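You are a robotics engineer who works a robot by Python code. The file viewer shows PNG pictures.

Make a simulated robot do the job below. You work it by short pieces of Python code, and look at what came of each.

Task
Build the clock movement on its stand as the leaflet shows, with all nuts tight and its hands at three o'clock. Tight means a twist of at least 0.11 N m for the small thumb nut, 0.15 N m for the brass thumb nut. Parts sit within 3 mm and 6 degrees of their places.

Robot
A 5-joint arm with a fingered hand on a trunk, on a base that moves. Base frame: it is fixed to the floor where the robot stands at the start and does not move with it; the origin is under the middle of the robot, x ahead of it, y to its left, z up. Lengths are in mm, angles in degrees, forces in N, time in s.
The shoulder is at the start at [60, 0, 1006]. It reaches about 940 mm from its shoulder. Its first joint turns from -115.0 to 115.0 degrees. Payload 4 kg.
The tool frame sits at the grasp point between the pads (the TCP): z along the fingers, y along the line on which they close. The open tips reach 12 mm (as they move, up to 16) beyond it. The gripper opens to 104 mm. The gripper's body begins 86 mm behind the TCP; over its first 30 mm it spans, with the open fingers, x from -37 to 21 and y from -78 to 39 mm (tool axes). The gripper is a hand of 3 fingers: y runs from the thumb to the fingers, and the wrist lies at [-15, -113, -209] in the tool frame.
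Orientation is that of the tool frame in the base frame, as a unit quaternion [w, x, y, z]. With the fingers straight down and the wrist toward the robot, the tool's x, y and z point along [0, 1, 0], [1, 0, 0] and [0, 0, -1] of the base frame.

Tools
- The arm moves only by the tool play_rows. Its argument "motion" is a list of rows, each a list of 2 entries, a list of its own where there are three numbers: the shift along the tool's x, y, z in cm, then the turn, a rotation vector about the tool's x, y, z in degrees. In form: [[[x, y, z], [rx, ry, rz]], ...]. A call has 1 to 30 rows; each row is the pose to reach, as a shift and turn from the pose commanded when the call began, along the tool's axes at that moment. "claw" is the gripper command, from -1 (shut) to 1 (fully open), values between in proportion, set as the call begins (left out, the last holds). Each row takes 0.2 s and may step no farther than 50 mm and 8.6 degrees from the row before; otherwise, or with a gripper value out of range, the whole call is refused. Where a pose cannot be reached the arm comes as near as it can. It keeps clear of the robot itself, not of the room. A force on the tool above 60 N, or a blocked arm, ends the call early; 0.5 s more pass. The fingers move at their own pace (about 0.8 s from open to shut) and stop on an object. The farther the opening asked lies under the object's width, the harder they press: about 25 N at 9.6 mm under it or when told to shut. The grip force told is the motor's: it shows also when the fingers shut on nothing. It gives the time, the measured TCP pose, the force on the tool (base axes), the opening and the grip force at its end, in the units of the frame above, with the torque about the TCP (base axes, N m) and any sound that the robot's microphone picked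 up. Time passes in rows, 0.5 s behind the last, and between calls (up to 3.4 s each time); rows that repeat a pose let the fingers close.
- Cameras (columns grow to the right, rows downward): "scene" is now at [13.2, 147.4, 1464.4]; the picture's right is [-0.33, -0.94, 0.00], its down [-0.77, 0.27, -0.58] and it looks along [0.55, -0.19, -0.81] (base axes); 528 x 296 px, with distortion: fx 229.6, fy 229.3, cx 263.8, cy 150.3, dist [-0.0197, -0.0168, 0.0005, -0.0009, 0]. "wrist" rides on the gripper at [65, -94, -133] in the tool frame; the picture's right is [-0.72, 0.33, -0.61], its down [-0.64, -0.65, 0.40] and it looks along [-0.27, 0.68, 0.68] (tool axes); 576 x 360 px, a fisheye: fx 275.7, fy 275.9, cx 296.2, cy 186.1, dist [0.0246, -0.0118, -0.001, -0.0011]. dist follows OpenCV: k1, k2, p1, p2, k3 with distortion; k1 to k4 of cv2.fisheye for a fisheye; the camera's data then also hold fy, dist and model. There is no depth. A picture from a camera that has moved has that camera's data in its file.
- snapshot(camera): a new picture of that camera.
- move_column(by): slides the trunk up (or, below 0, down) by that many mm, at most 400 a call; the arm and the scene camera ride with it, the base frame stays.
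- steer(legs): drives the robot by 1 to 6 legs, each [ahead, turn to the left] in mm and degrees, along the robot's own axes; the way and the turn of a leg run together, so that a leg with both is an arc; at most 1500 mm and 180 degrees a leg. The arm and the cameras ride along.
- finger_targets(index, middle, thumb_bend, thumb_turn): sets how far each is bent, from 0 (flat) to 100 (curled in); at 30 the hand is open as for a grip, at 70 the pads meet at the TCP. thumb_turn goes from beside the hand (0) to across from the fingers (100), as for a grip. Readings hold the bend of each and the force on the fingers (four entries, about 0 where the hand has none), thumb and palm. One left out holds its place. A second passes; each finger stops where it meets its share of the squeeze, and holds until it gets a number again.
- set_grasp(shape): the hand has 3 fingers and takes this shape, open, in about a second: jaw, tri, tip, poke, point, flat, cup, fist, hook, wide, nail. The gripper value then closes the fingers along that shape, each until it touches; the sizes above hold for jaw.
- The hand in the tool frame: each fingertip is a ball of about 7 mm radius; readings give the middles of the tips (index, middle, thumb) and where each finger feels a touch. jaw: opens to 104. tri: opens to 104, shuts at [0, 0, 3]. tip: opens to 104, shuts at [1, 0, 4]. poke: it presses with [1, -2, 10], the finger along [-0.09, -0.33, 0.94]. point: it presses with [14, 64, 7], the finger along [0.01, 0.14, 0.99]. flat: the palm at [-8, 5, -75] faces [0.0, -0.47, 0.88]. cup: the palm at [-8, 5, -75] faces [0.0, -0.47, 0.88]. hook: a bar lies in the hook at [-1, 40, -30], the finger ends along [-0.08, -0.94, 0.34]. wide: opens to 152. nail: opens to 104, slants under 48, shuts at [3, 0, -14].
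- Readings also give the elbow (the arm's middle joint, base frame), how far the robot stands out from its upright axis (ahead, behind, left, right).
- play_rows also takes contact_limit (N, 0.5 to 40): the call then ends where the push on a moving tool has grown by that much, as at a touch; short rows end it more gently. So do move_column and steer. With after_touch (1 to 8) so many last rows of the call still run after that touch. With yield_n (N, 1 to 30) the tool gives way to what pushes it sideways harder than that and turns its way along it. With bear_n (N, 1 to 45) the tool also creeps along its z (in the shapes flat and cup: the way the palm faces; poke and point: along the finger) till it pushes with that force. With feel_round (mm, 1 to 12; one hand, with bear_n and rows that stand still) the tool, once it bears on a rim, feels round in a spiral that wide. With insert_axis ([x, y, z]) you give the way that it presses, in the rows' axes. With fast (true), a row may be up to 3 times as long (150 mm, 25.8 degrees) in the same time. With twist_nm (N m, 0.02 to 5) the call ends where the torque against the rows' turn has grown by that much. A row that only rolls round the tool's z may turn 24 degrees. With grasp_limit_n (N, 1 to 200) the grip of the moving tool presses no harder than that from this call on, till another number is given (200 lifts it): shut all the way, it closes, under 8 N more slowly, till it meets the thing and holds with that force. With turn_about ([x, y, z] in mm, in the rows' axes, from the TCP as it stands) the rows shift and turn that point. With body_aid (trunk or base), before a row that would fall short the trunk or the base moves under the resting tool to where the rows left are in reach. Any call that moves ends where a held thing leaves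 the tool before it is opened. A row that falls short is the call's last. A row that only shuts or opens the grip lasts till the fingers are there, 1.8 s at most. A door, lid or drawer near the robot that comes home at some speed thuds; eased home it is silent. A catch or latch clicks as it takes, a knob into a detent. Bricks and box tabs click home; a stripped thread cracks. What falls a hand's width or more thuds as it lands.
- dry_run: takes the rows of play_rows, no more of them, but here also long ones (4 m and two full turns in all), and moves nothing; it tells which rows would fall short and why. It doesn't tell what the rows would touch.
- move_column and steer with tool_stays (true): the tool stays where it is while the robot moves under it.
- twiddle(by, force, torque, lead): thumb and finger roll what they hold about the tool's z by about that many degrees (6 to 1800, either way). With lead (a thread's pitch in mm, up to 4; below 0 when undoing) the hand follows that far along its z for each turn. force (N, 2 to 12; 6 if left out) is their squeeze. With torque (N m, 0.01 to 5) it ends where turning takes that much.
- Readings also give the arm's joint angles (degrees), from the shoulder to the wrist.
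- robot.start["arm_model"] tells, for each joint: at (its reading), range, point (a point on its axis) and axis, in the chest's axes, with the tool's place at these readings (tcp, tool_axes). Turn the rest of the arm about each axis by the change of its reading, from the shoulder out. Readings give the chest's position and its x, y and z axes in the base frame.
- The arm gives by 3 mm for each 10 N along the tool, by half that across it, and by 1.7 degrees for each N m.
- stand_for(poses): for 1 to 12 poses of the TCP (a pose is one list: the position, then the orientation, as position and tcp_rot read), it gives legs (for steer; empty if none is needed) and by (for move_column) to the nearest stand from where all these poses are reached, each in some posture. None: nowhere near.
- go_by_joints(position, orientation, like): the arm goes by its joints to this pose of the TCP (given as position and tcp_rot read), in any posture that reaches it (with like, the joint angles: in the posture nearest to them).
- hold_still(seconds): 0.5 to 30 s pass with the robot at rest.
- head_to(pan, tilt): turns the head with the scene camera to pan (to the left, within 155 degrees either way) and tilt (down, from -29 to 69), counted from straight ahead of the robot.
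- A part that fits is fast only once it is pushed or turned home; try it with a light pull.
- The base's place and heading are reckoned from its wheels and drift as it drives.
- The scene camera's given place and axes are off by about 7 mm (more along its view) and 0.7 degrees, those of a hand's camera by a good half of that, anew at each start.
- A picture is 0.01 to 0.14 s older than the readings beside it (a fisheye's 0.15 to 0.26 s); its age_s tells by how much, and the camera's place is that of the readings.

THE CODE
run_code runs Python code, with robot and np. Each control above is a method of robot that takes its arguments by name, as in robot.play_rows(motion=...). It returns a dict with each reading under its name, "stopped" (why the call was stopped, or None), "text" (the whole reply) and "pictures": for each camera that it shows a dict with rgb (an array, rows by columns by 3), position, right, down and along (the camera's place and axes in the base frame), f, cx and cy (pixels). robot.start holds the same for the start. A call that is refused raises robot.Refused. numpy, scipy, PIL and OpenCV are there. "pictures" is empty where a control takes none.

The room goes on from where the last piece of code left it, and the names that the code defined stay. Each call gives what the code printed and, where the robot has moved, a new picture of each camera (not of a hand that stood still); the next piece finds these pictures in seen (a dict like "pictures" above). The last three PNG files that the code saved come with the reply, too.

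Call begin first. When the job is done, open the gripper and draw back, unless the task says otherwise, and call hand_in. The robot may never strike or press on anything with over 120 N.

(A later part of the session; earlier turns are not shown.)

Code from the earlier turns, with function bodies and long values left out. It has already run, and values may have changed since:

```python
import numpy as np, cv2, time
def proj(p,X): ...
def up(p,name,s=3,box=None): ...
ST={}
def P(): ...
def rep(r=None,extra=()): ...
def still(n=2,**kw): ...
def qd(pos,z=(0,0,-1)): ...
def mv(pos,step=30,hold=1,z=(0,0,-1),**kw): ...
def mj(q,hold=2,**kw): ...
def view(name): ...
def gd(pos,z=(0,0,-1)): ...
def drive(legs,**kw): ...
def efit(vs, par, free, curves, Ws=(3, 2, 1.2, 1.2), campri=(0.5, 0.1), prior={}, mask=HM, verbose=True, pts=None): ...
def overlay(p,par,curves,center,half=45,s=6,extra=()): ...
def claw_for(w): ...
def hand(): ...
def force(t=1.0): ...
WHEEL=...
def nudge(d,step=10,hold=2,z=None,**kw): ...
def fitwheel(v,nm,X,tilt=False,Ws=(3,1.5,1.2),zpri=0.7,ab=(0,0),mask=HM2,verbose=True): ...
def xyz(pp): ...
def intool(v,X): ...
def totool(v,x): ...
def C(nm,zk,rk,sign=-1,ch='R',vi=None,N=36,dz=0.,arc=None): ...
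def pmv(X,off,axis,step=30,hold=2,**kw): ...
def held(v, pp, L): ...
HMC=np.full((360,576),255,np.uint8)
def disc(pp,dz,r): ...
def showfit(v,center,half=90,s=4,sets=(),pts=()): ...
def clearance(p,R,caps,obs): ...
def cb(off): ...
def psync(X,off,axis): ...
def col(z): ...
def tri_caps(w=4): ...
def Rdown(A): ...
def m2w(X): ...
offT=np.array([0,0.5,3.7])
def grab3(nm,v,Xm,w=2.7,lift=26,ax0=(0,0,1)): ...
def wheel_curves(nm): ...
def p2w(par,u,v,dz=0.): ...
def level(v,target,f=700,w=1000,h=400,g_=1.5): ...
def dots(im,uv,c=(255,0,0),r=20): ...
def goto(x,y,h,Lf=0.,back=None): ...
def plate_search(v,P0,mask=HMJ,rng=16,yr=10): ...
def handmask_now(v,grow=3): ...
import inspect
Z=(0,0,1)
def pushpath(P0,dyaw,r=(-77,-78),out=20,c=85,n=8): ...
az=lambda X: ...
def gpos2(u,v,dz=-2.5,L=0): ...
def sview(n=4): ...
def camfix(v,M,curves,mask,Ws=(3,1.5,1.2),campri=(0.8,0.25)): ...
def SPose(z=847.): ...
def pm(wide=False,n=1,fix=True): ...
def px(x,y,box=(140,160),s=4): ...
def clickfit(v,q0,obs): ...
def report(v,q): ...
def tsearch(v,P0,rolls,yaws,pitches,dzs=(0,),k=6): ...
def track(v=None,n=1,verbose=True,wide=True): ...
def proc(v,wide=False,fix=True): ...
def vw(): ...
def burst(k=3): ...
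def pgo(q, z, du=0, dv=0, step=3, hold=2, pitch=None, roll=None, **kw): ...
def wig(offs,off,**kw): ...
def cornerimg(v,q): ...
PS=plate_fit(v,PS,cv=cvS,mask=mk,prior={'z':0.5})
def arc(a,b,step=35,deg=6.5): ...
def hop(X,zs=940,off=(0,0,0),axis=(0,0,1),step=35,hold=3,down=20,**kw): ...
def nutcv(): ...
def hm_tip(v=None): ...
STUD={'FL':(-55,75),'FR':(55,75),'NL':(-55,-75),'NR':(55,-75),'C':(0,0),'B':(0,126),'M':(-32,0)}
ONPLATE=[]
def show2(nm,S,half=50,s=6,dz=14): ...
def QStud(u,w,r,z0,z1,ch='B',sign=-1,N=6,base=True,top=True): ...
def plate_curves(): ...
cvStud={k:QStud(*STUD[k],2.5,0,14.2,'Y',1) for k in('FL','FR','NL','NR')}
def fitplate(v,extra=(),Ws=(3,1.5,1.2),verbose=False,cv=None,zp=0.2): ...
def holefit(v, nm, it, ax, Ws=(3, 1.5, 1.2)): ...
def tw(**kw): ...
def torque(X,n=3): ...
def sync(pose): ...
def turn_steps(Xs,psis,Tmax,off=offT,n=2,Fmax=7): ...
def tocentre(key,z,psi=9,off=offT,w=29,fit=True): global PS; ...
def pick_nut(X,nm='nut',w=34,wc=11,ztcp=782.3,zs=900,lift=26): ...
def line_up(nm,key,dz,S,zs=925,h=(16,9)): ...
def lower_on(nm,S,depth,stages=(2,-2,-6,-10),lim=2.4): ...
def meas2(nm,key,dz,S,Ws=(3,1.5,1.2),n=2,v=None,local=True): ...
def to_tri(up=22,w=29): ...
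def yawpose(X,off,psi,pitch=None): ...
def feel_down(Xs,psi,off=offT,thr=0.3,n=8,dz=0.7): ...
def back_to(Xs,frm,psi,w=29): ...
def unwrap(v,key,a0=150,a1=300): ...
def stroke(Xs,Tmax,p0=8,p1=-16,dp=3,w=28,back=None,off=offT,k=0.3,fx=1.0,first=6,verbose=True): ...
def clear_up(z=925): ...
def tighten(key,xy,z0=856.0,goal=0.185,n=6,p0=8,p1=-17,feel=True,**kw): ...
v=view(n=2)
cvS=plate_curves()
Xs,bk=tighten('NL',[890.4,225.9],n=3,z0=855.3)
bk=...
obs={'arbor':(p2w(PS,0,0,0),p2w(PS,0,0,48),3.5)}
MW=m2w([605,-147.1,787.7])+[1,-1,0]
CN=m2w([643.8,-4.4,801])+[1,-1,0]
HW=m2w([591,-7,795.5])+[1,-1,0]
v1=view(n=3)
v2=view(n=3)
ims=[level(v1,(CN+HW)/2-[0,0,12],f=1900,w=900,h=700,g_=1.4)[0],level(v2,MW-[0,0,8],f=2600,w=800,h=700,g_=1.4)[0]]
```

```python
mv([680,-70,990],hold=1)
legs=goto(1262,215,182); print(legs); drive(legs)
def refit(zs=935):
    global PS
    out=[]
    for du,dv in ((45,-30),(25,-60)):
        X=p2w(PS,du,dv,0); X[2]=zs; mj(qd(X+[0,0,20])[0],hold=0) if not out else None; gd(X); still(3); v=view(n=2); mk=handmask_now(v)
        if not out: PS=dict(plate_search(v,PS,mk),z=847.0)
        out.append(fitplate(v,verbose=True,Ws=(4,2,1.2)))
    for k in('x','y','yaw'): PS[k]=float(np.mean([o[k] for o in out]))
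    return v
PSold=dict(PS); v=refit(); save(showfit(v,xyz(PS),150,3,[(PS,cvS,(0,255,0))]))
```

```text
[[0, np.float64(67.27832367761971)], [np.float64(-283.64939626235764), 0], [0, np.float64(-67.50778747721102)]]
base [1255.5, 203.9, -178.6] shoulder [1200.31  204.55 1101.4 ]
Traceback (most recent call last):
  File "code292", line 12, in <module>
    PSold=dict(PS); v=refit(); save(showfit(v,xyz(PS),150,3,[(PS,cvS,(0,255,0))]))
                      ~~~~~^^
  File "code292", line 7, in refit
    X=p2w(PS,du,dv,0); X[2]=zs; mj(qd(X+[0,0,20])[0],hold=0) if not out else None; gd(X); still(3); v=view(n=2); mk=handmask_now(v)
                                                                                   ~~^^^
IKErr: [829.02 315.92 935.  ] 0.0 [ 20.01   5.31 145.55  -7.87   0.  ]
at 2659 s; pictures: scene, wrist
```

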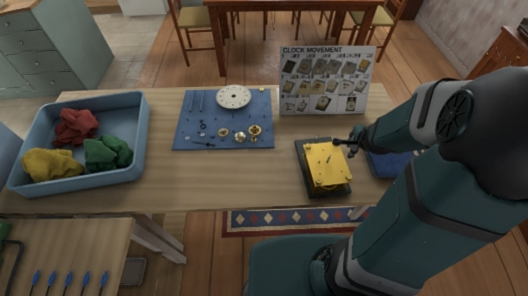

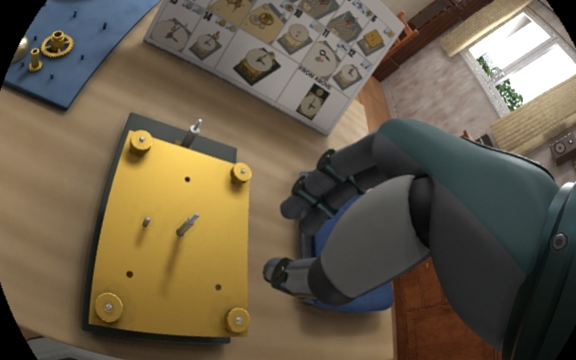

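```python
col(1230); gd(P())
v=refit(930); save(showfit(v,xyz(PS),150,3,[(PS,cvS,(0,255,0))]))
def matshift(X):
    a=np.radians(PS['yaw']-PSold['yaw']); Rz=np.array([[np.cos(a),-np.sin(a)],[np.sin(a),np.cos(a)]]); return np.r_[Rz@(np.array(X[:2])-xyz(PSold)[:2])+xyz(PS)[:2],X[2]]
MW,CN,HW=[matshift(x) for x in(MW,CN,HW)]; print(MW,CN,HW)
```

```text
score 231.67558
x=808.47±0.07 y=265.53±0.05 z=847.13±0.12 yaw=188.88±0.06 | n 180 med 0.20
Traceback (most recent call last):
  File "code293", line 2, in <module>
    v=refit(930); save(showfit(v,xyz(PS),150,3,[(PS,cvS,(0,255,0))]))
  File "code292", line 7, in refit
    X=p2w(PS,du,dv,0); X[2]=zs; mj(qd(X+[0,0,20])[0],hold=0) if not out else None; gd(X); still(3); v=view(n=2); mk=handmask_now(v)
                                                                                   ~~^^^
IKErr: [865.33 298.47 930.  ] 15.7 [ 19.08  33.1  147.   -35.69  -0.24]
at 2664 s; pictures: scene, wrist
```

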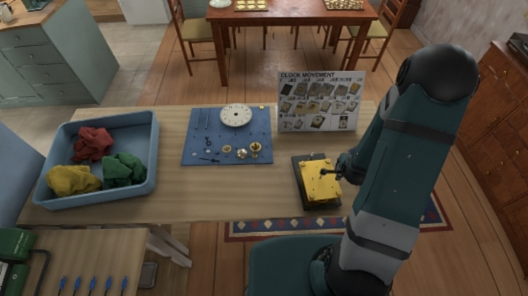

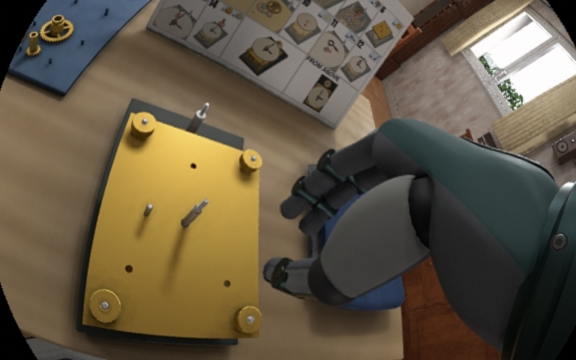

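```python
PS.update(x=808.47,y=265.53,yaw=188.9,z=847.0)
def matshift(X):
    a=np.radians(PS['yaw']-PSold['yaw']); Rz=np.array([[np.cos(a),-np.sin(a)],[np.sin(a),np.cos(a)]]); return np.r_[Rz@(np.array(X[:2])-xyz(PSold)[:2])+xyz(PS)[:2],X[2]]
MW,CN,HW=[matshift(x) for x in(MW,CN,HW)]; print(MW,CN,HW)
still(1,claw=claw_for(22))
hop(MW+[0,0,30],zs=930,off=offT,hold=0); psync(MW+[0,0,22],offT,Z); still(3)
v=view(n=2); pq=fitwheel(v,'minw',MW,Ws=(6,3,1.5,1.2),mask=handmask_now(v),zpri=0.5); im1=overlay(v,pq,wheel_curves('minw'),xyz(pq),55,5); MW=xyz(pq)
d=MW-totool(v,offT); pmv(cb(offT)+[d[0],d[1],0],offT,Z,hold=0); r=pmv(cb(offT)+[0,0,d[2]-4.5],offT,Z,step=4,contact_limit=2.5,hold=3); rep(); hand()
v=view(n=2); pq=fitwheel(v,'minw',MW,mask=handmask_now(v),zpri=0.5); print(intool(v,xyz(pq)))
save(np.hstack([im1,overlay(v,pq,wheel_curves('minw'),xyz(pq),55,5)]))
```

```text
[ 614.41 -153.25  787.7 ] [654.32 -10.85 801.  ] [601.5  -13.04 795.5 ]
x=612.48±0.30 y=-153.44±0.09 z=787.89±0.43 | n 62 med 0.22
pos [ 612.4 -154.3  787.8] z [-0.  0. -1.] yawY -149.8 F [-0.4, -1.0, 0.2] M [-0.02, -0.01, -0.04] w 20.3 gf 0.0 stop: None
  w 20.3 gf 0.0 ff [0.0, 0.0, 0.0, 0.1, 0.0, 0.0] tips [[9.8, 18.0, 4.2], [-9.4, 18.4, 4.5], [0.1, -19.2, 3.0]] touch None
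x=612.29±0.39 y=-153.33±0.10 z=788.19±0.46 | n 43 med 0.32
[-0.87  0.06 -0.72]
at 2675 s; pictures: scene, wrist, a.png
```

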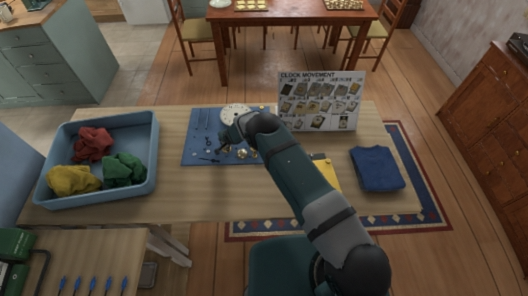

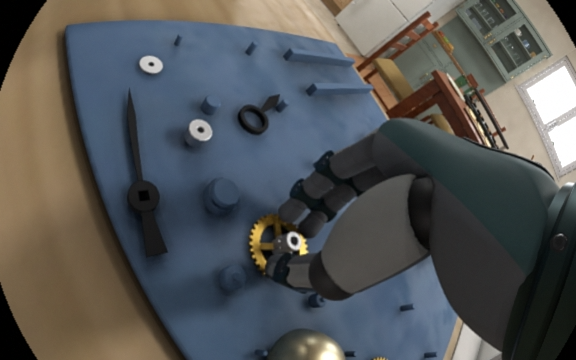

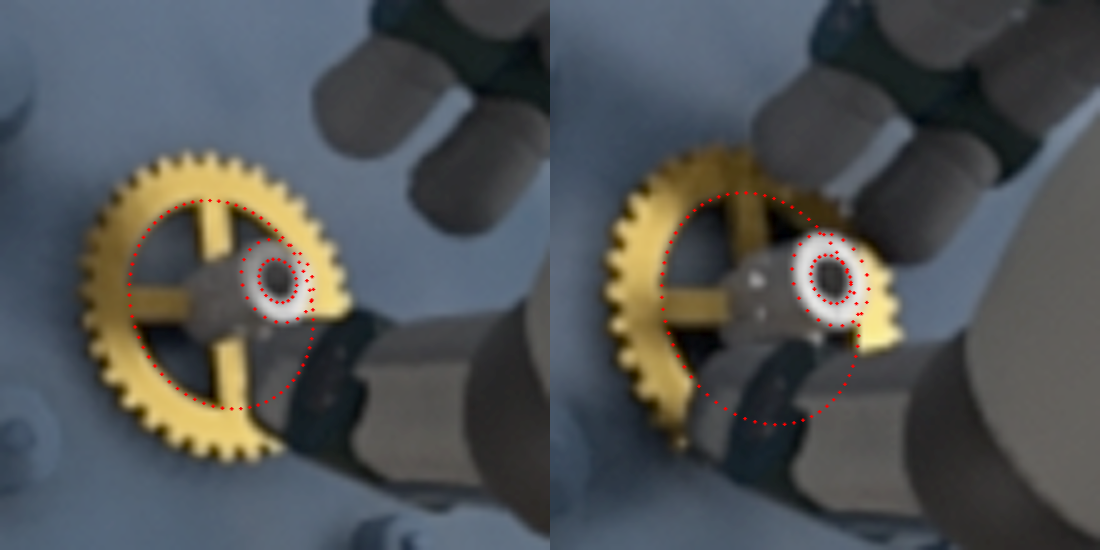

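```python
d=xyz(pq)-totool(v,offT); nudge([d[0],d[1],0],hold=2); v=view(); 
S_=grab3('minw',v,totool(v,[0,0.5,-0.7]),w=2.7)
```

```text
w 4.1 gf 5.8 ff [2.7, 2.8, 0.1, 0.0, 4.3, 0.0] tips [[8.6, 8.1, 3.5], [-9.5, 9.6, 3.3], [0.3, -8.3, 2.4]] touch [[4.5, 5.9, 4.2], [-4.7, 5.9, 2.4], [-0.2, -2.2, 2.7]]
  top [-1.66  2.09  0.47] bottom [ 0.97  2.29 18.28] axis deg [8.39 0.64]
pos [ 612.2 -151.5  812.7] z [-0.  0. -1.] yawY -149.8 F [0.7, -0.5, -1.2] M [0.01, -0.01, 0.02] w 3.9 gf 2.7 stop: None
  w 3.9 gf 2.7 ff [2.2, 2.0, 0.1, 0.0, 2.8, 0.1] tips [[7.2, 8.7, 3.8], [-9.2, 10.9, 2.7], [0.3, -9.1, 2.9]] touch [[3.6, 5.8, 3.9], [-4.5, 5.6, 3.1], [-0.6, -3.1, 3.4]]
  top [-0.63  3.83  0.37] bottom [ 1.38  1.94 18.16] axis deg [ 6.39 -6.02]
at 2681 s; pictures: scene, wrist, a.png
```

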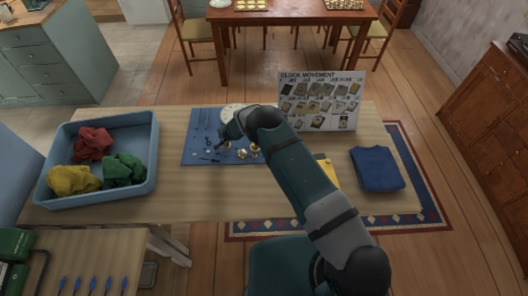

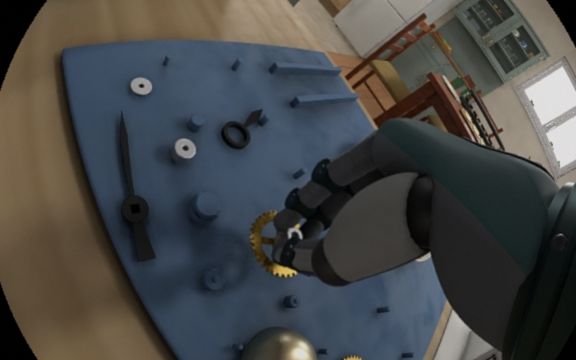

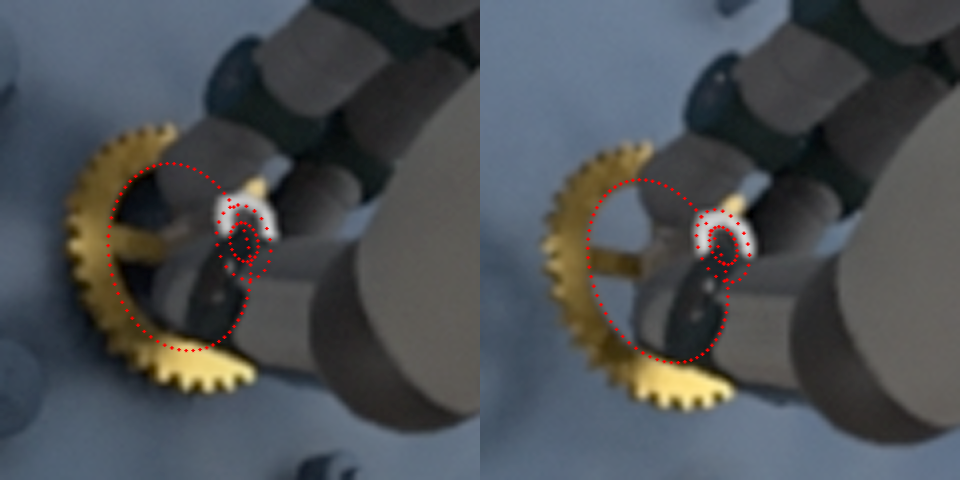

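```python
still(6,claw=claw_for(1.2),grasp_limit_n=8); hand(); force(1.0); hand()
v=view(n=4)
HMW=np.full((360,576),255,np.uint8)
cv2.fillPoly(HMW,[np.array([(272,250),(278,242),(288,240),(292,234),(300,237),(330,236),(330,272),(300,272),(290,266),(274,264)])],0)
cv2.fillPoly(HMW,[np.array([(272,222),(276,212),(290,190),(330,190),(330,236),(304,236),(303,226),(288,226),(280,232)])],0)
WHEEL['minw']['hole']=2.9
def fitheld(v,nm,S,mask,Ws=(3,1.5,1.2),zpri=1.0,verbose=True):
    u=-v['tool'][1]@np.array(S['ax'],float)
    pq=fitwheel(v,nm,totool(v,S['it']),tilt=True,ab=np.degrees(u[:2]),zpri=zpri,Ws=Ws,mask=mask,verbose=verbose)
    S['it']=intool(v,xyz(pq)); S['bot'],S['ax']=held(v,pq,WHEEL[nm]['L']); S['pq']=pq; S['v']=v
    print('  top',S['it'],'bottom',S['bot'],'axis',np.degrees(S['ax'][:2])); return pq
pq=fitheld(v,'minw',S_,HMW)
im=overlay(v,pq,wheel_curves('minw'),xyz(pq)-[0,0,8],50,8,extra=[disc(pq,-14.3,23)])
u,w=proj(v,xyz(pq)-[0,0,8])[0]; u0=int(u-50); v0=int(w-50); im2=gain(up(v,None,8,(u0,v0,u0+100,v0+100)),1.3); m=cv2.resize(HMW[v0:v0+100,u0:u0+100],None,fx=8,fy=8,interpolation=cv2.INTER_NEAREST); im2[m==0]//=2
save(np.hstack([im,im2]))
```

```text
w 4.1 gf 7.8 ff [3.5, 3.4, 0.1, 0.0, 5.9, 0.0] tips [[8.1, 9.6, 3.9], [-8.5, 8.6, 2.7], [0.1, -8.3, 2.6]] touch [[4.5, 4.7, 3.2], [-5.2, 5.9, 2.5], [-0.1, -2.1, 3.2]]
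  w 4.1 gf 8.4 ff [3.6, 3.5, 0.0, 0.0, 6.0, 0.0] tips [[8.1, 9.6, 3.9], [-8.5, 8.6, 2.7], [0.1, -8.3, 2.6]] touch [[4.8, 4.8, 3.4], [-4.5, 6.1, 3.2], [0.0, -1.8, 2.8]]
x=609.44±0.72 y=-153.84±0.17 z=812.98±0.89 a=-12.87±0.91 b=5.54±1.24 | n 23 med 0.40
  top [-0.14  3.57 -0.11] bottom [ 3.41  0.97 17.34] axis [11.29 -8.28]
at 2683 s; pictures: scene, wrist, a.png
```

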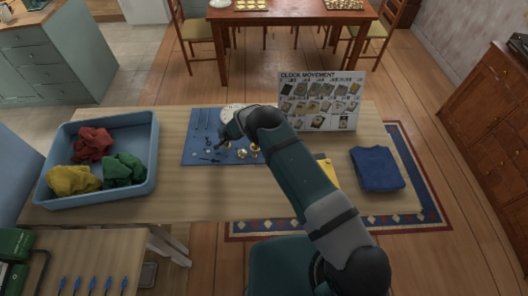

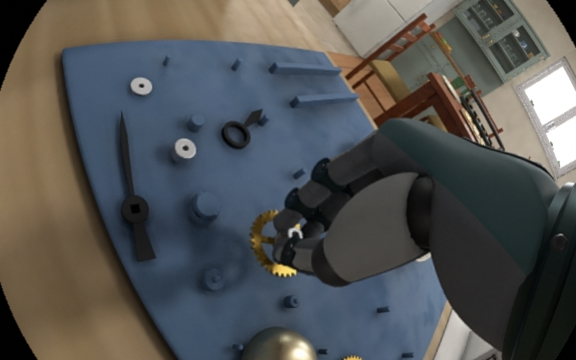

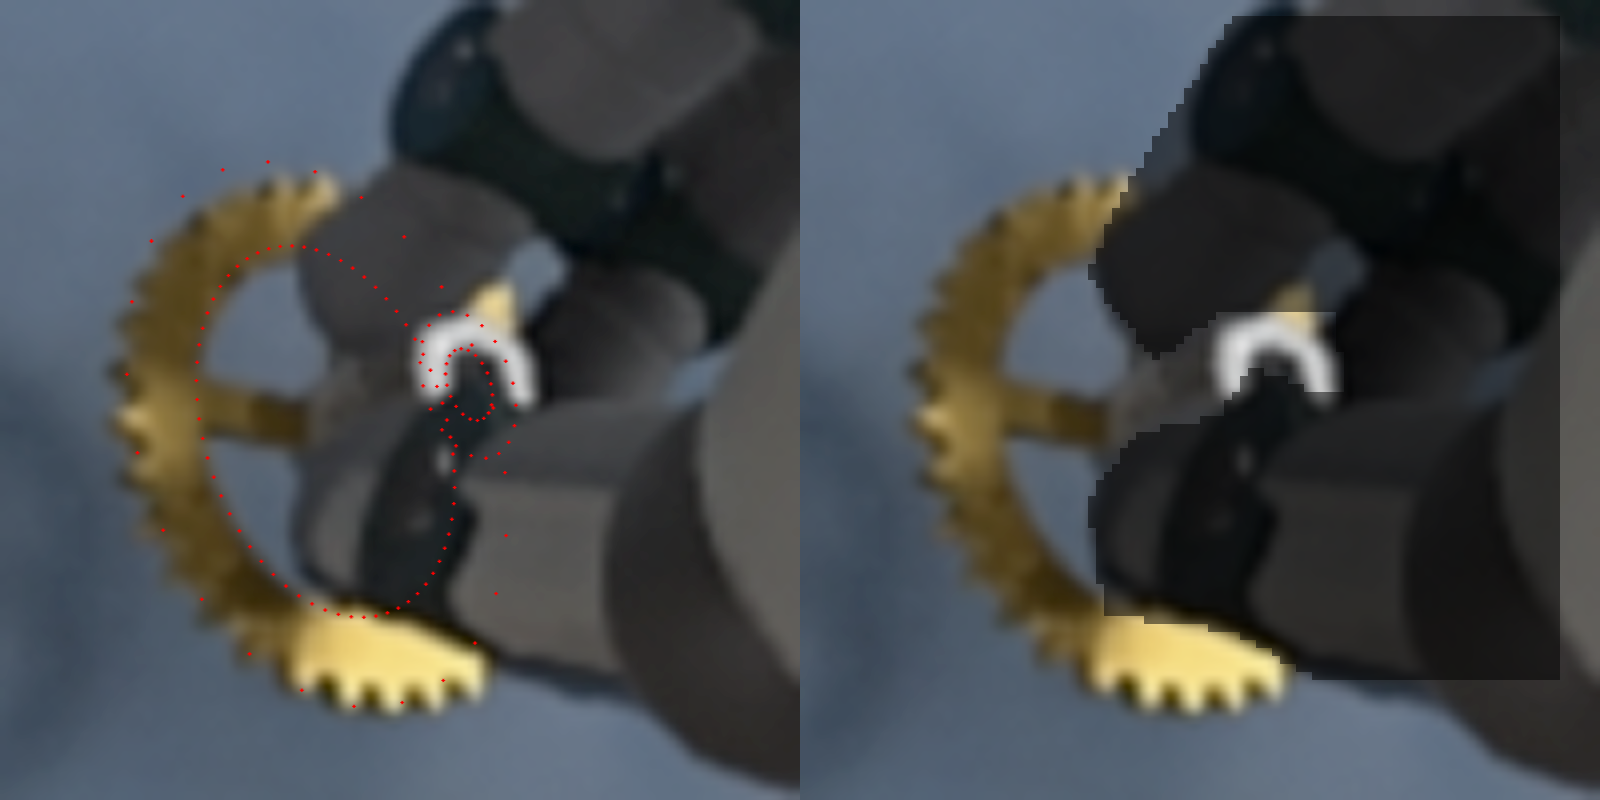

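```python
src='''
CVW={}
_wc=wheel_curves
def wheel_curves(nm): return CVW[nm] if nm in CVW else _wc(nm)
'''
open('lib58.py','w').write(src+inspect.getsource(fitheld) if False else src); exec(src)
CVW['minw']=[C('','z',5.93,-1,'B',None,28),C('','z',2.9,1,'L',None,20),C('','z',15.67,1,'Y',None,72,dz=-14.3),C('','z',22.2,-1,'Y',None,72,dz=-14.3)]
HMW[224:237,284:304]=255; HMW[234:240,290:297]=0
S_.update(it=np.array([-0.3,2.,-0.5]),ax=np.array([0.03,-0.03,1.]))
pq=fitheld(v,'minw',S_,HMW,Ws=(4,2.5,1.5,1.2),zpri=0.7)
save(overlay(v,pq,wheel_curves('minw'),xyz(pq)-[0,0,8],50,8))
```

```text
x=611.06±0.32 y=-153.72±0.12 z=815.16±0.45 a=-4.69±1.20 b=0.27±0.58 | n 91 med 0.37
  top [ 0.56  2.11 -2.3 ] bottom [ 1.42  0.88 15.64] axis [ 2.75 -3.92]
at 2683 s; pictures: a.png
```

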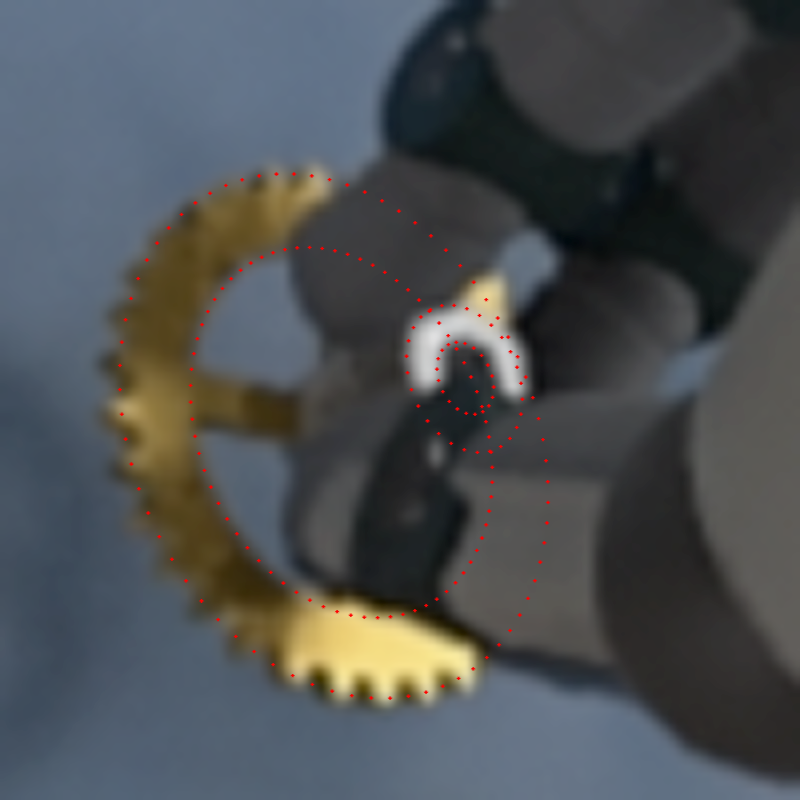

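```python
ray_=np.array([-0.37,0.54,0.76]); S_['it']=S_['it']+0.8*ray_; S_['bot']=S_['bot']+0.8*ray_; S0=dict(S_)
hop([700,60,890],zs=880,off=S_['bot'],axis=S_['ax'],step=25,hold=3); hand()
v=view(n=3); S1=dict(S_); pq=fitheld(v,'minw',S1,HMW,zpri=0.3); im1=overlay(v,pq,wheel_curves('minw'),xyz(pq)-[0,0,8],50,6)
X=p2w(PS,-32,0,16+30); hop(X,zs=905,off=S_['bot'],axis=S_['ax'],step=20,hold=0); psync(X,S_['bot'],S_['ax']); still(3); hand()
v=view(n=3); S2=dict(S_); pq=fitheld(v,'minw',S2,HMW,zpri=0.3)
Pp=fitplate(v,[disc(pq,-14.3,24)],verbose=True); print(p2w(Pp,-32,0,16)-totool(v,S_['bot']))
save(np.hstack([im1,showfit(v,xyz(pq)-[0,0,25],60,5,[(Pp,cvS,(0,255,0)),(pq,wheel_curves('minw'),(255,0,0))])]))
```

```text
w 4.1 gf 7.6 ff [3.9, 3.5, 0.1, 0.1, 5.7, 0.0] tips [[8.1, 9.6, 3.9], [-8.5, 8.6, 2.7], [0.1, -8.3, 2.6]] touch [[5.0, 5.9, 3.2], [-5.9, 5.4, 3.1], [0.0, -1.8, 3.5]]
x=700.16±0.27 y=59.70±0.20 z=908.01±0.27 a=4.85±0.73 b=-2.36±0.86 | n 50 med 0.25
  top [ 0.99  1.78 -1.81] bottom [ 0.7   1.79 16.18] axis [-0.9   0.03]
  w 2.2 gf 7.6 ff [4.4, 4.1, 0.0, 0.0, 5.9, 0.0] tips [[8.1, 7.6, 4.1], [-9.3, 8.7, 3.8], [-1.1, -8.1, 3.3]] touch [[4.5, 4.4, 4.4], [-5.0, 5.8, 3.6], [0.1, -3.2, 3.3]]
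x=813.04±0.33 y=234.52±0.25 z=911.18±0.30 a=4.75±0.86 b=-11.20±0.93 | n 27 med 0.31
  top [ 0.06  2.96 -1.65] bottom [-2.49  3.36 16.16] axis [-8.11  1.29]
x=807.64±0.15 y=265.73±0.09 z=847.24±0.17 yaw=188.91±0.08 | n 91 med 0.22
[ -0.81  -0.2  -29.94]
at 2691 s; pictures: scene, wrist, a.png
```

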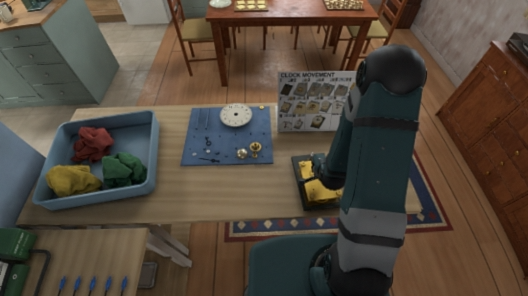

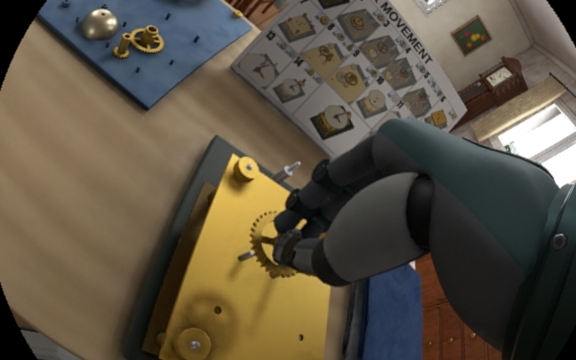

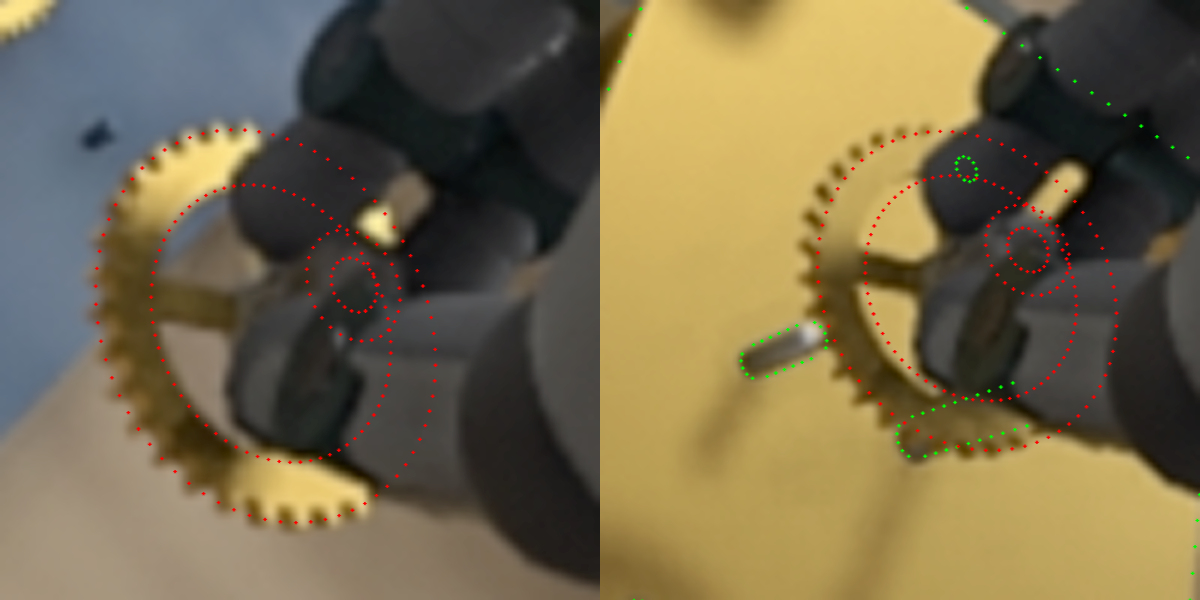

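```python
ims=[]
Sx=dict(it=np.array([0.45,2.25,-1.75]),ax=np.array([0.025,-0.04,1.]))
for w in (S0['v'],S1['v'],S2['v']):
    X=totool(w,Sx['it']); u=-w['tool'][1]@Sx['ax']; pp=dict(x=X[0],y=X[1],z=X[2],a=np.degrees(u[0]),b=np.degrees(u[1]))
    box=(240,200,315,285); im=gain(up(w,None,8,box),1.5).copy()
    for c in wheel_curves('minw'): dots(im,(proj(w,c[0](pp,w)[0])-box[:2]+.5)*8-.5,(255,0,0),16)
    ims.append(im)
save(np.hstack(ims))
```

```text
at 2691 s; pictures: a.png
```

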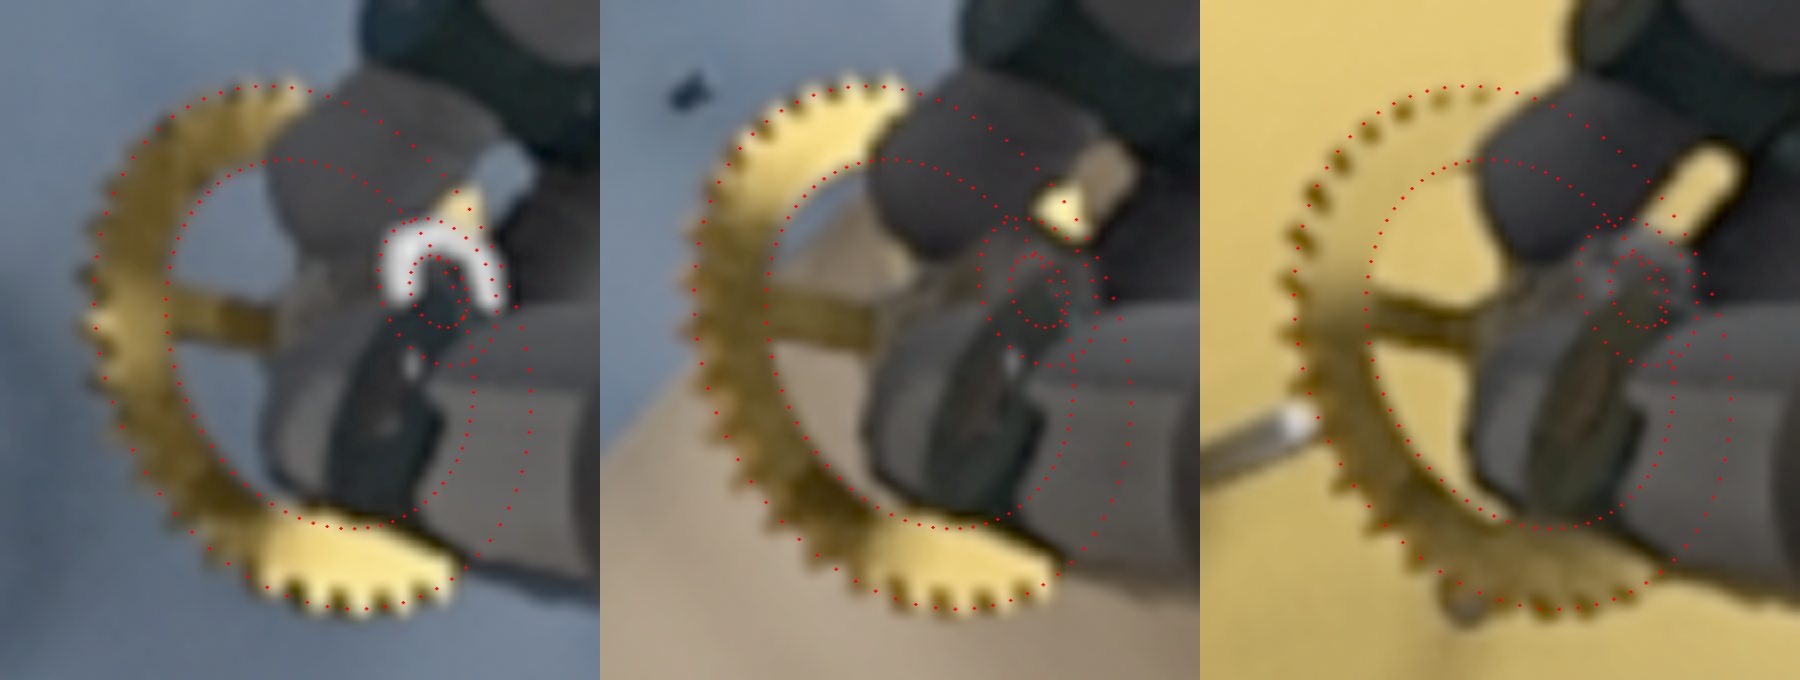

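```python
src='''
def aim(nm,key,dz,S,hs,n=2,local=True):
    # the part's place in the hand is kept; only the stand is measured
    Ts=[]
    for h in hs:
        T=p2w(PS,*STUD[key],dz) if not Ts else Ts[-1]
        pmv(T+[0,0,h],S['bot'],S['ax'],step=6,hold=3); v=view(n=n)
        X=totool(v,S['it']); u=-v['tool'][1]@S['ax']; pq=dict(x=X[0],y=X[1],z=X[2],a=np.degrees(u[0]),b=np.degrees(u[1]))
        Pp=fitplate(v,[disc(pq,a,r) for a,r in WHEEL[nm]['R']]); n0=sum(len(o[2]) for o in v['O']); P0=Pp; nl=0
        if local:
            try: Pp,_,_,O=efit([v],Pp,['x','y'],cvStud[key],Ws=(2,1.5,1.2),campri=None,mask=v['mask'],prior={'x':.5,'y':.5},verbose=False); nl=sum(len(o[2]) for o in O)
            except ValueError: pass
        d=p2w(Pp,*STUD[key],dz)-totool(v,S['bot']); Ts.append(cb(S['bot'])+d); S.update(v=v,pq=pq,P=Pp,key=key)
        print('  d',d,'plate',[round(P0[k],1) for k in('x','y','z','yaw')],n0,'local',(xyz(Pp)-xyz(P0))[:2],nl)
    print('  targets',np.array(Ts)); S['T']=np.mean(Ts,0); return S
def lower_on(nm,S,depth,stages=(2,-2,-6,-10),lim=2.4,axis=None,step=1.5):
    T=S['T']; axis=Z if axis is None else axis
    for z in list(stages)+[-depth]:
        r=pmv(T+[0,0,z],S['bot'],axis,step=step if z<2 else 4,hold=3,contact_limit=lim); F=np.array(ST['mean force'])
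        print('  z',round(cb(S['bot'])[2]-T[2],1),P(),F,[ST['finger forces'][i] for i in(0,1,4)],'STOP' if r['stopped'] else '')
        if F[2]>1.0 or (r['stopped'] and ST['ft_force'][2]>1.0): break
    return cb(S['bot'])[2]-T[2]
'''
open('lib59.py','w').write(src); exec(src)
S_.update(it=Sx['it'],ax=Sx['ax']/np.linalg.norm(Sx['ax'])); S_['bot']=S_['it']+18*S_['ax']
PS.update(x=808.0,y=265.6)
aim('minw','M',16,S_,(34,30,6))
save(show2('minw',S_,60,6,16))
```

```text
d [ -0.81  -0.53 -33.87] plate [807.9, 265.0, 847.3, 188.8] 92 local [-0.18 -0.08] 17
  d [  0.14   0.34 -30.06] plate [807.5, 265.1, 847.2, 188.9] 91 local [-0.34 -0.01] 17
  d [ 1.24  0.85 -6.25] plate [807.6, 265.6, 847.1, 188.9] 75 local [0. 0.] 0
  targets [[812.14 233.45 863.13]
 [812.28 233.79 863.07]
 [813.52 234.64 862.83]]
at 2695 s; pictures: scene, wrist, a.png
```

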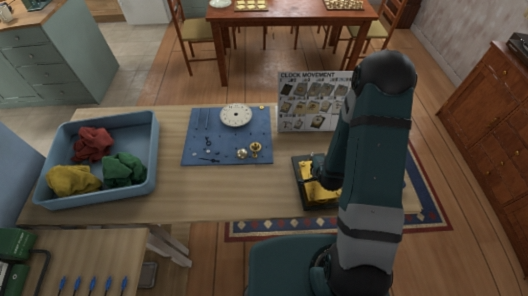

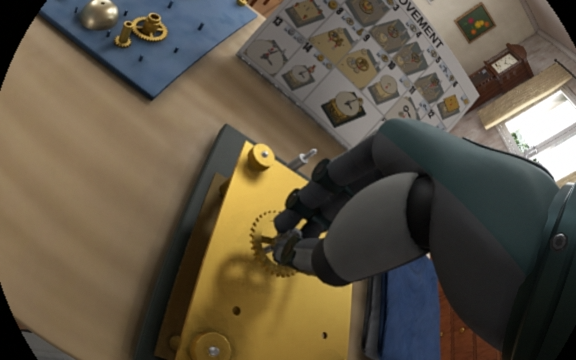

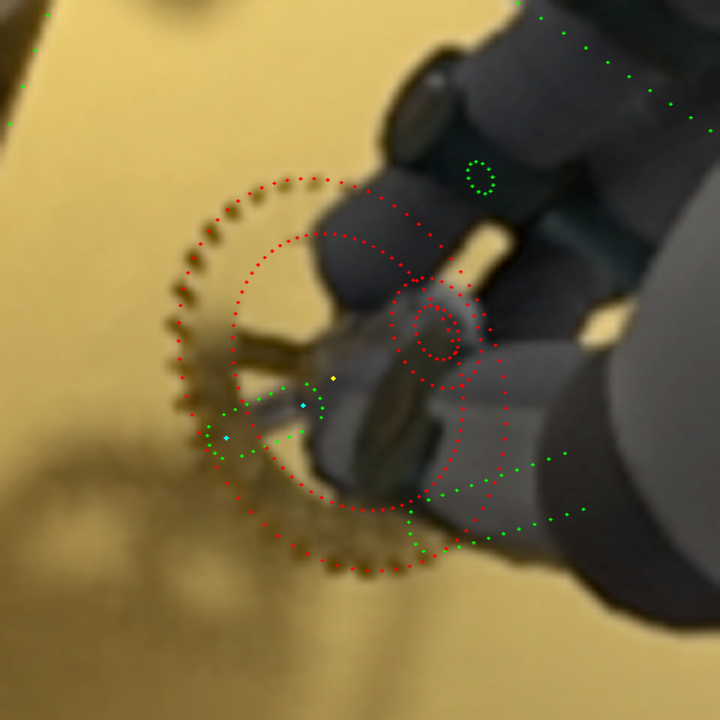

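```python
S_['T']=np.array([812.9,234.15,862.9])
dep=lower_on('minw',S_,15.0,stages=(2,-1.5,-4,-8,-12),axis=S_['ax']); hand()
v=view(n=2); save(gain(up(v,None,7,(235,195,335,295)),1.3))
```

```text
z 2.0 [815.9 234.5 882. ] [-0.03  0.1  -0.45] [4.7, 3.6, 5.8] 
  extra: {'stopped in row 4': "the force on the tool changed by as much as was asked; the commanded pose now lies on the row's line, as far a"}
  z 0.2 [814.  234.4 879.3] [-0.03  0.1  -0.45] [5.0, 3.9, 6.2] STOP
  z -4.0 [815.4 233.9 875.9] [ 0.6  -0.84  0.08] [4.1, 3.6, 5.9] 
  z -8.0 [815.3 234.9 871.8] [ 0.89 -1.42  0.43] [4.6, 3.2, 6.2] 
  z -12.0 [814.6 233.6 867.6] [ 1.66 -0.93  0.63] [4.1, 3.2, 6.1] 
  z -15.0 [814.1 233.3 864.1] [ 0.99 -0.81 -0.3 ] [4.3, 3.7, 6.1] 
  w 2.3 gf 8.1 ff [4.3, 3.7, 0.0, 0.0, 6.1, 0.0] tips [[9.5, 7.8, 4.5], [-9.0, 8.6, 3.1], [-0.2, -9.5, 3.9]] touch [[5.0, 4.9, 4.2], [-4.7, 4.8, 3.2], [0.1, -2.7, 3.6]]
at 2703 s; pictures: scene, wrist, a.png
```

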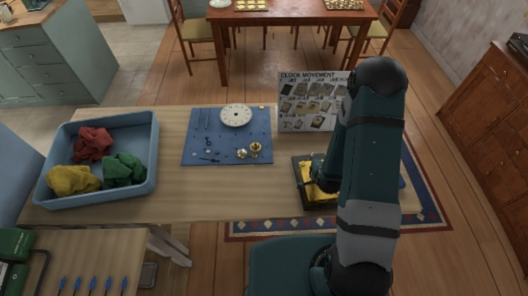

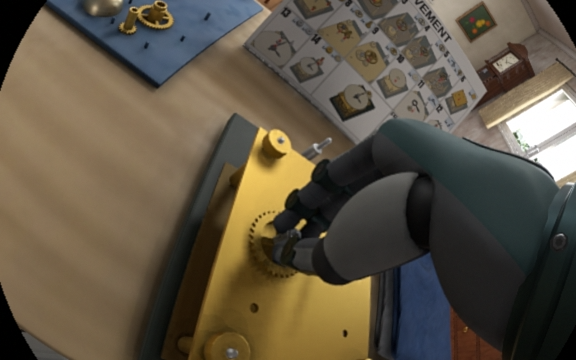

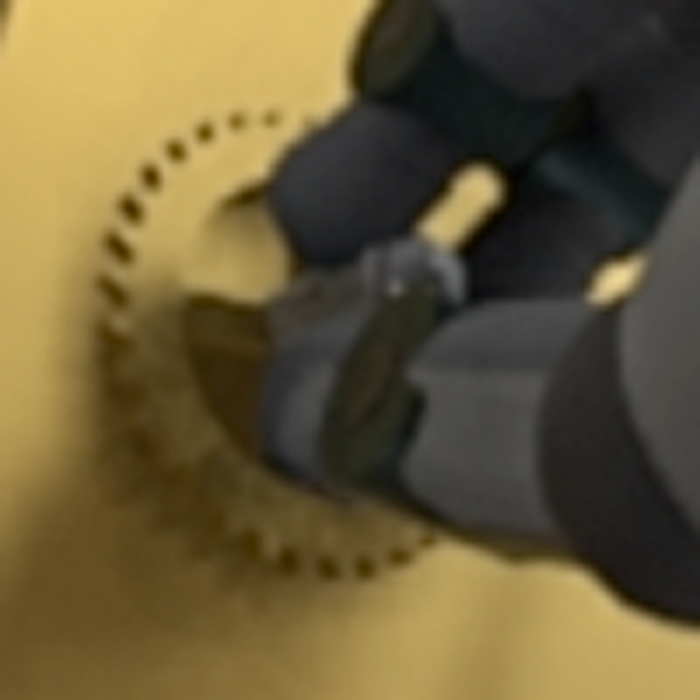

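```python
r=pmv(cb(S_['bot'])+[0.2,-0.2,-1.8],S_['bot'],S_['ax'],step=1,hold=3,contact_limit=2.5); print(P(),ST['mean force'])
still(4,claw=claw_for(16)); hand()
nudge([0,0,20],step=5,hold=0,contact_limit=3); nudge([0,0,45],step=15,hold=0)
X=p2w(PS,25,-15,0); X[2]=925; mv(X,hold=3); v=view(n=3)
ONPLATE.append((-32,0,847,865,7)); ONPLATE.append((-32,0,847,851,24)); cvStud.pop('M',None); cvS=plate_curves()
Pp=fitplate(v,verbose=True)
pp=dict(zip('xyz',p2w(Pp,-32,0,18)))
im,to,back=level(v,p2w(PS,-16,0,12),f=2600,w=1100,h=800,g_=1.3)
for c in wheel_curves('minw'): dots(im,to(c[0](pp,v)[0]),(255,0,0),20)
save(im)
```

```text
[814.3 233.1 863.6] [0.74, -1.0, 0.0]
  w 16.2 gf 0.0 ff [0.0, 0.1, 0.0, 0.0, 0.0, 0.1] tips [[9.2, 15.0, 3.6], [-8.9, 14.7, 4.0], [-0.1, -16.4, 2.6]] touch None
x=808.52±0.06 y=267.31±0.06 z=846.90±0.12 yaw=188.86±0.06 | n 152 med 0.15
at 2709 s; pictures: scene, wrist, a.png
```

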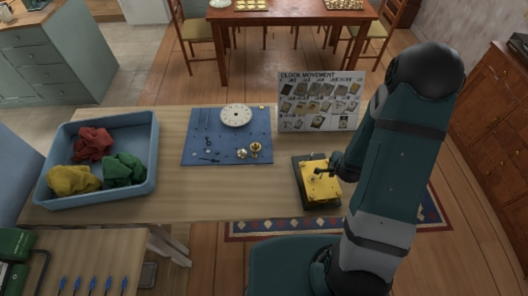

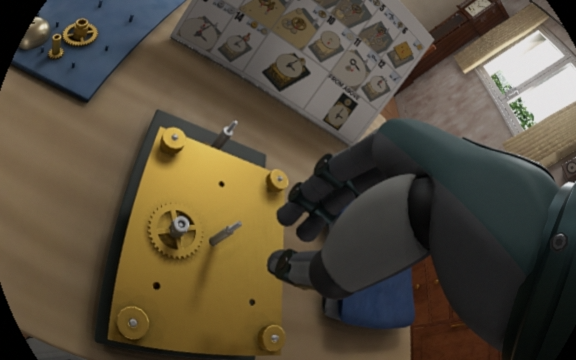

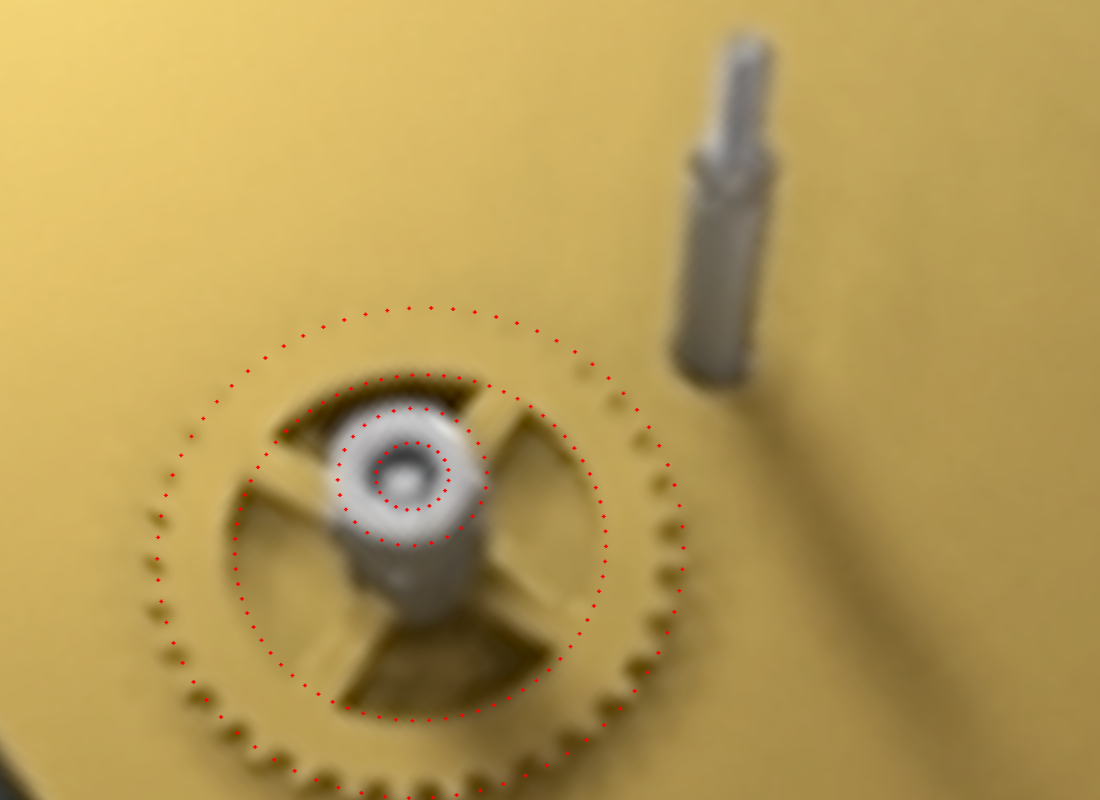

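```python
PS.update(x=808.2,y=266.0,yaw=188.88)
still(1,claw=claw_for(22))
vs=[]
hop(CN+[25,45,45],zs=925,off=offT); vs.append(view(n=3))
pmv(CN+[70,35,5],offT,Z,hold=3); vs.append(view(n=3))
pmv(CN+[-35,60,60],offT,Z,hold=3); vs.append(view(n=3))
cvc=[C('c','cz','cr',-1,'Y',None,24),C('c','cz','ch',1,'R',None,20),C('c','cg','cR',-1,'Y',None,48,arc=(-110,130)),
     C('h','hz','hr',-1,'R',None,30),C('h','hz','hh',1,'R',None,24),C('h','hg','hi',1,'Y',None,64),C('h','hg','hR',-1,'Y',None,90)]
p0=dict(cx=CN[0]-1.5,cy=CN[1],cz=801,cr=6.3,ch=3.8,cg=773.5,cR=11.3,hx=HW[0]-1.5,hy=HW[1],hz=795.5,hr=9.35,hh=6.4,hg=773.5,hi=20.6,hR=27.2)
pp,tv,d,O=efit(vs,p0,list(p0),cvc,Ws=(4,2.5,1.5,1.2),mask=HMC,prior=dict(cr=.5,ch=.5,hr=.5,hh=.5,hi=.5,hR=.5,cR=.5,cg=1.5,hg=1.5))
ims=[]
for v in tv[:2]:
    im,to,back=level(v,[(pp['cx']+pp['hx'])/2,pp['cy'],785],f=2200,w=880,h=800,g_=1.3)
    for c in cvc: dots(im,to(c[0](pp,v)[0]),(255,0,0),18)
    ims.append(im)
save(np.hstack(ims))
```

```text
cx=651.45±0.59 cy=-14.64±0.31 cz=800.10±0.69 cr=6.44±0.07 ch=3.61±0.07 cg=772.69±0.78 cR=11.34±0.07 hx=599.32±0.79 hy=-12.94±0.31 hz=794.62±0.74 hr=9.10±0.10 hh=6.21±0.08 hg=774.16±0.81 hi=20.36±0.10 hR=27.49±0.12 | n 713 med 0.18
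at 2717 s; pictures: scene, wrist, a.png
```

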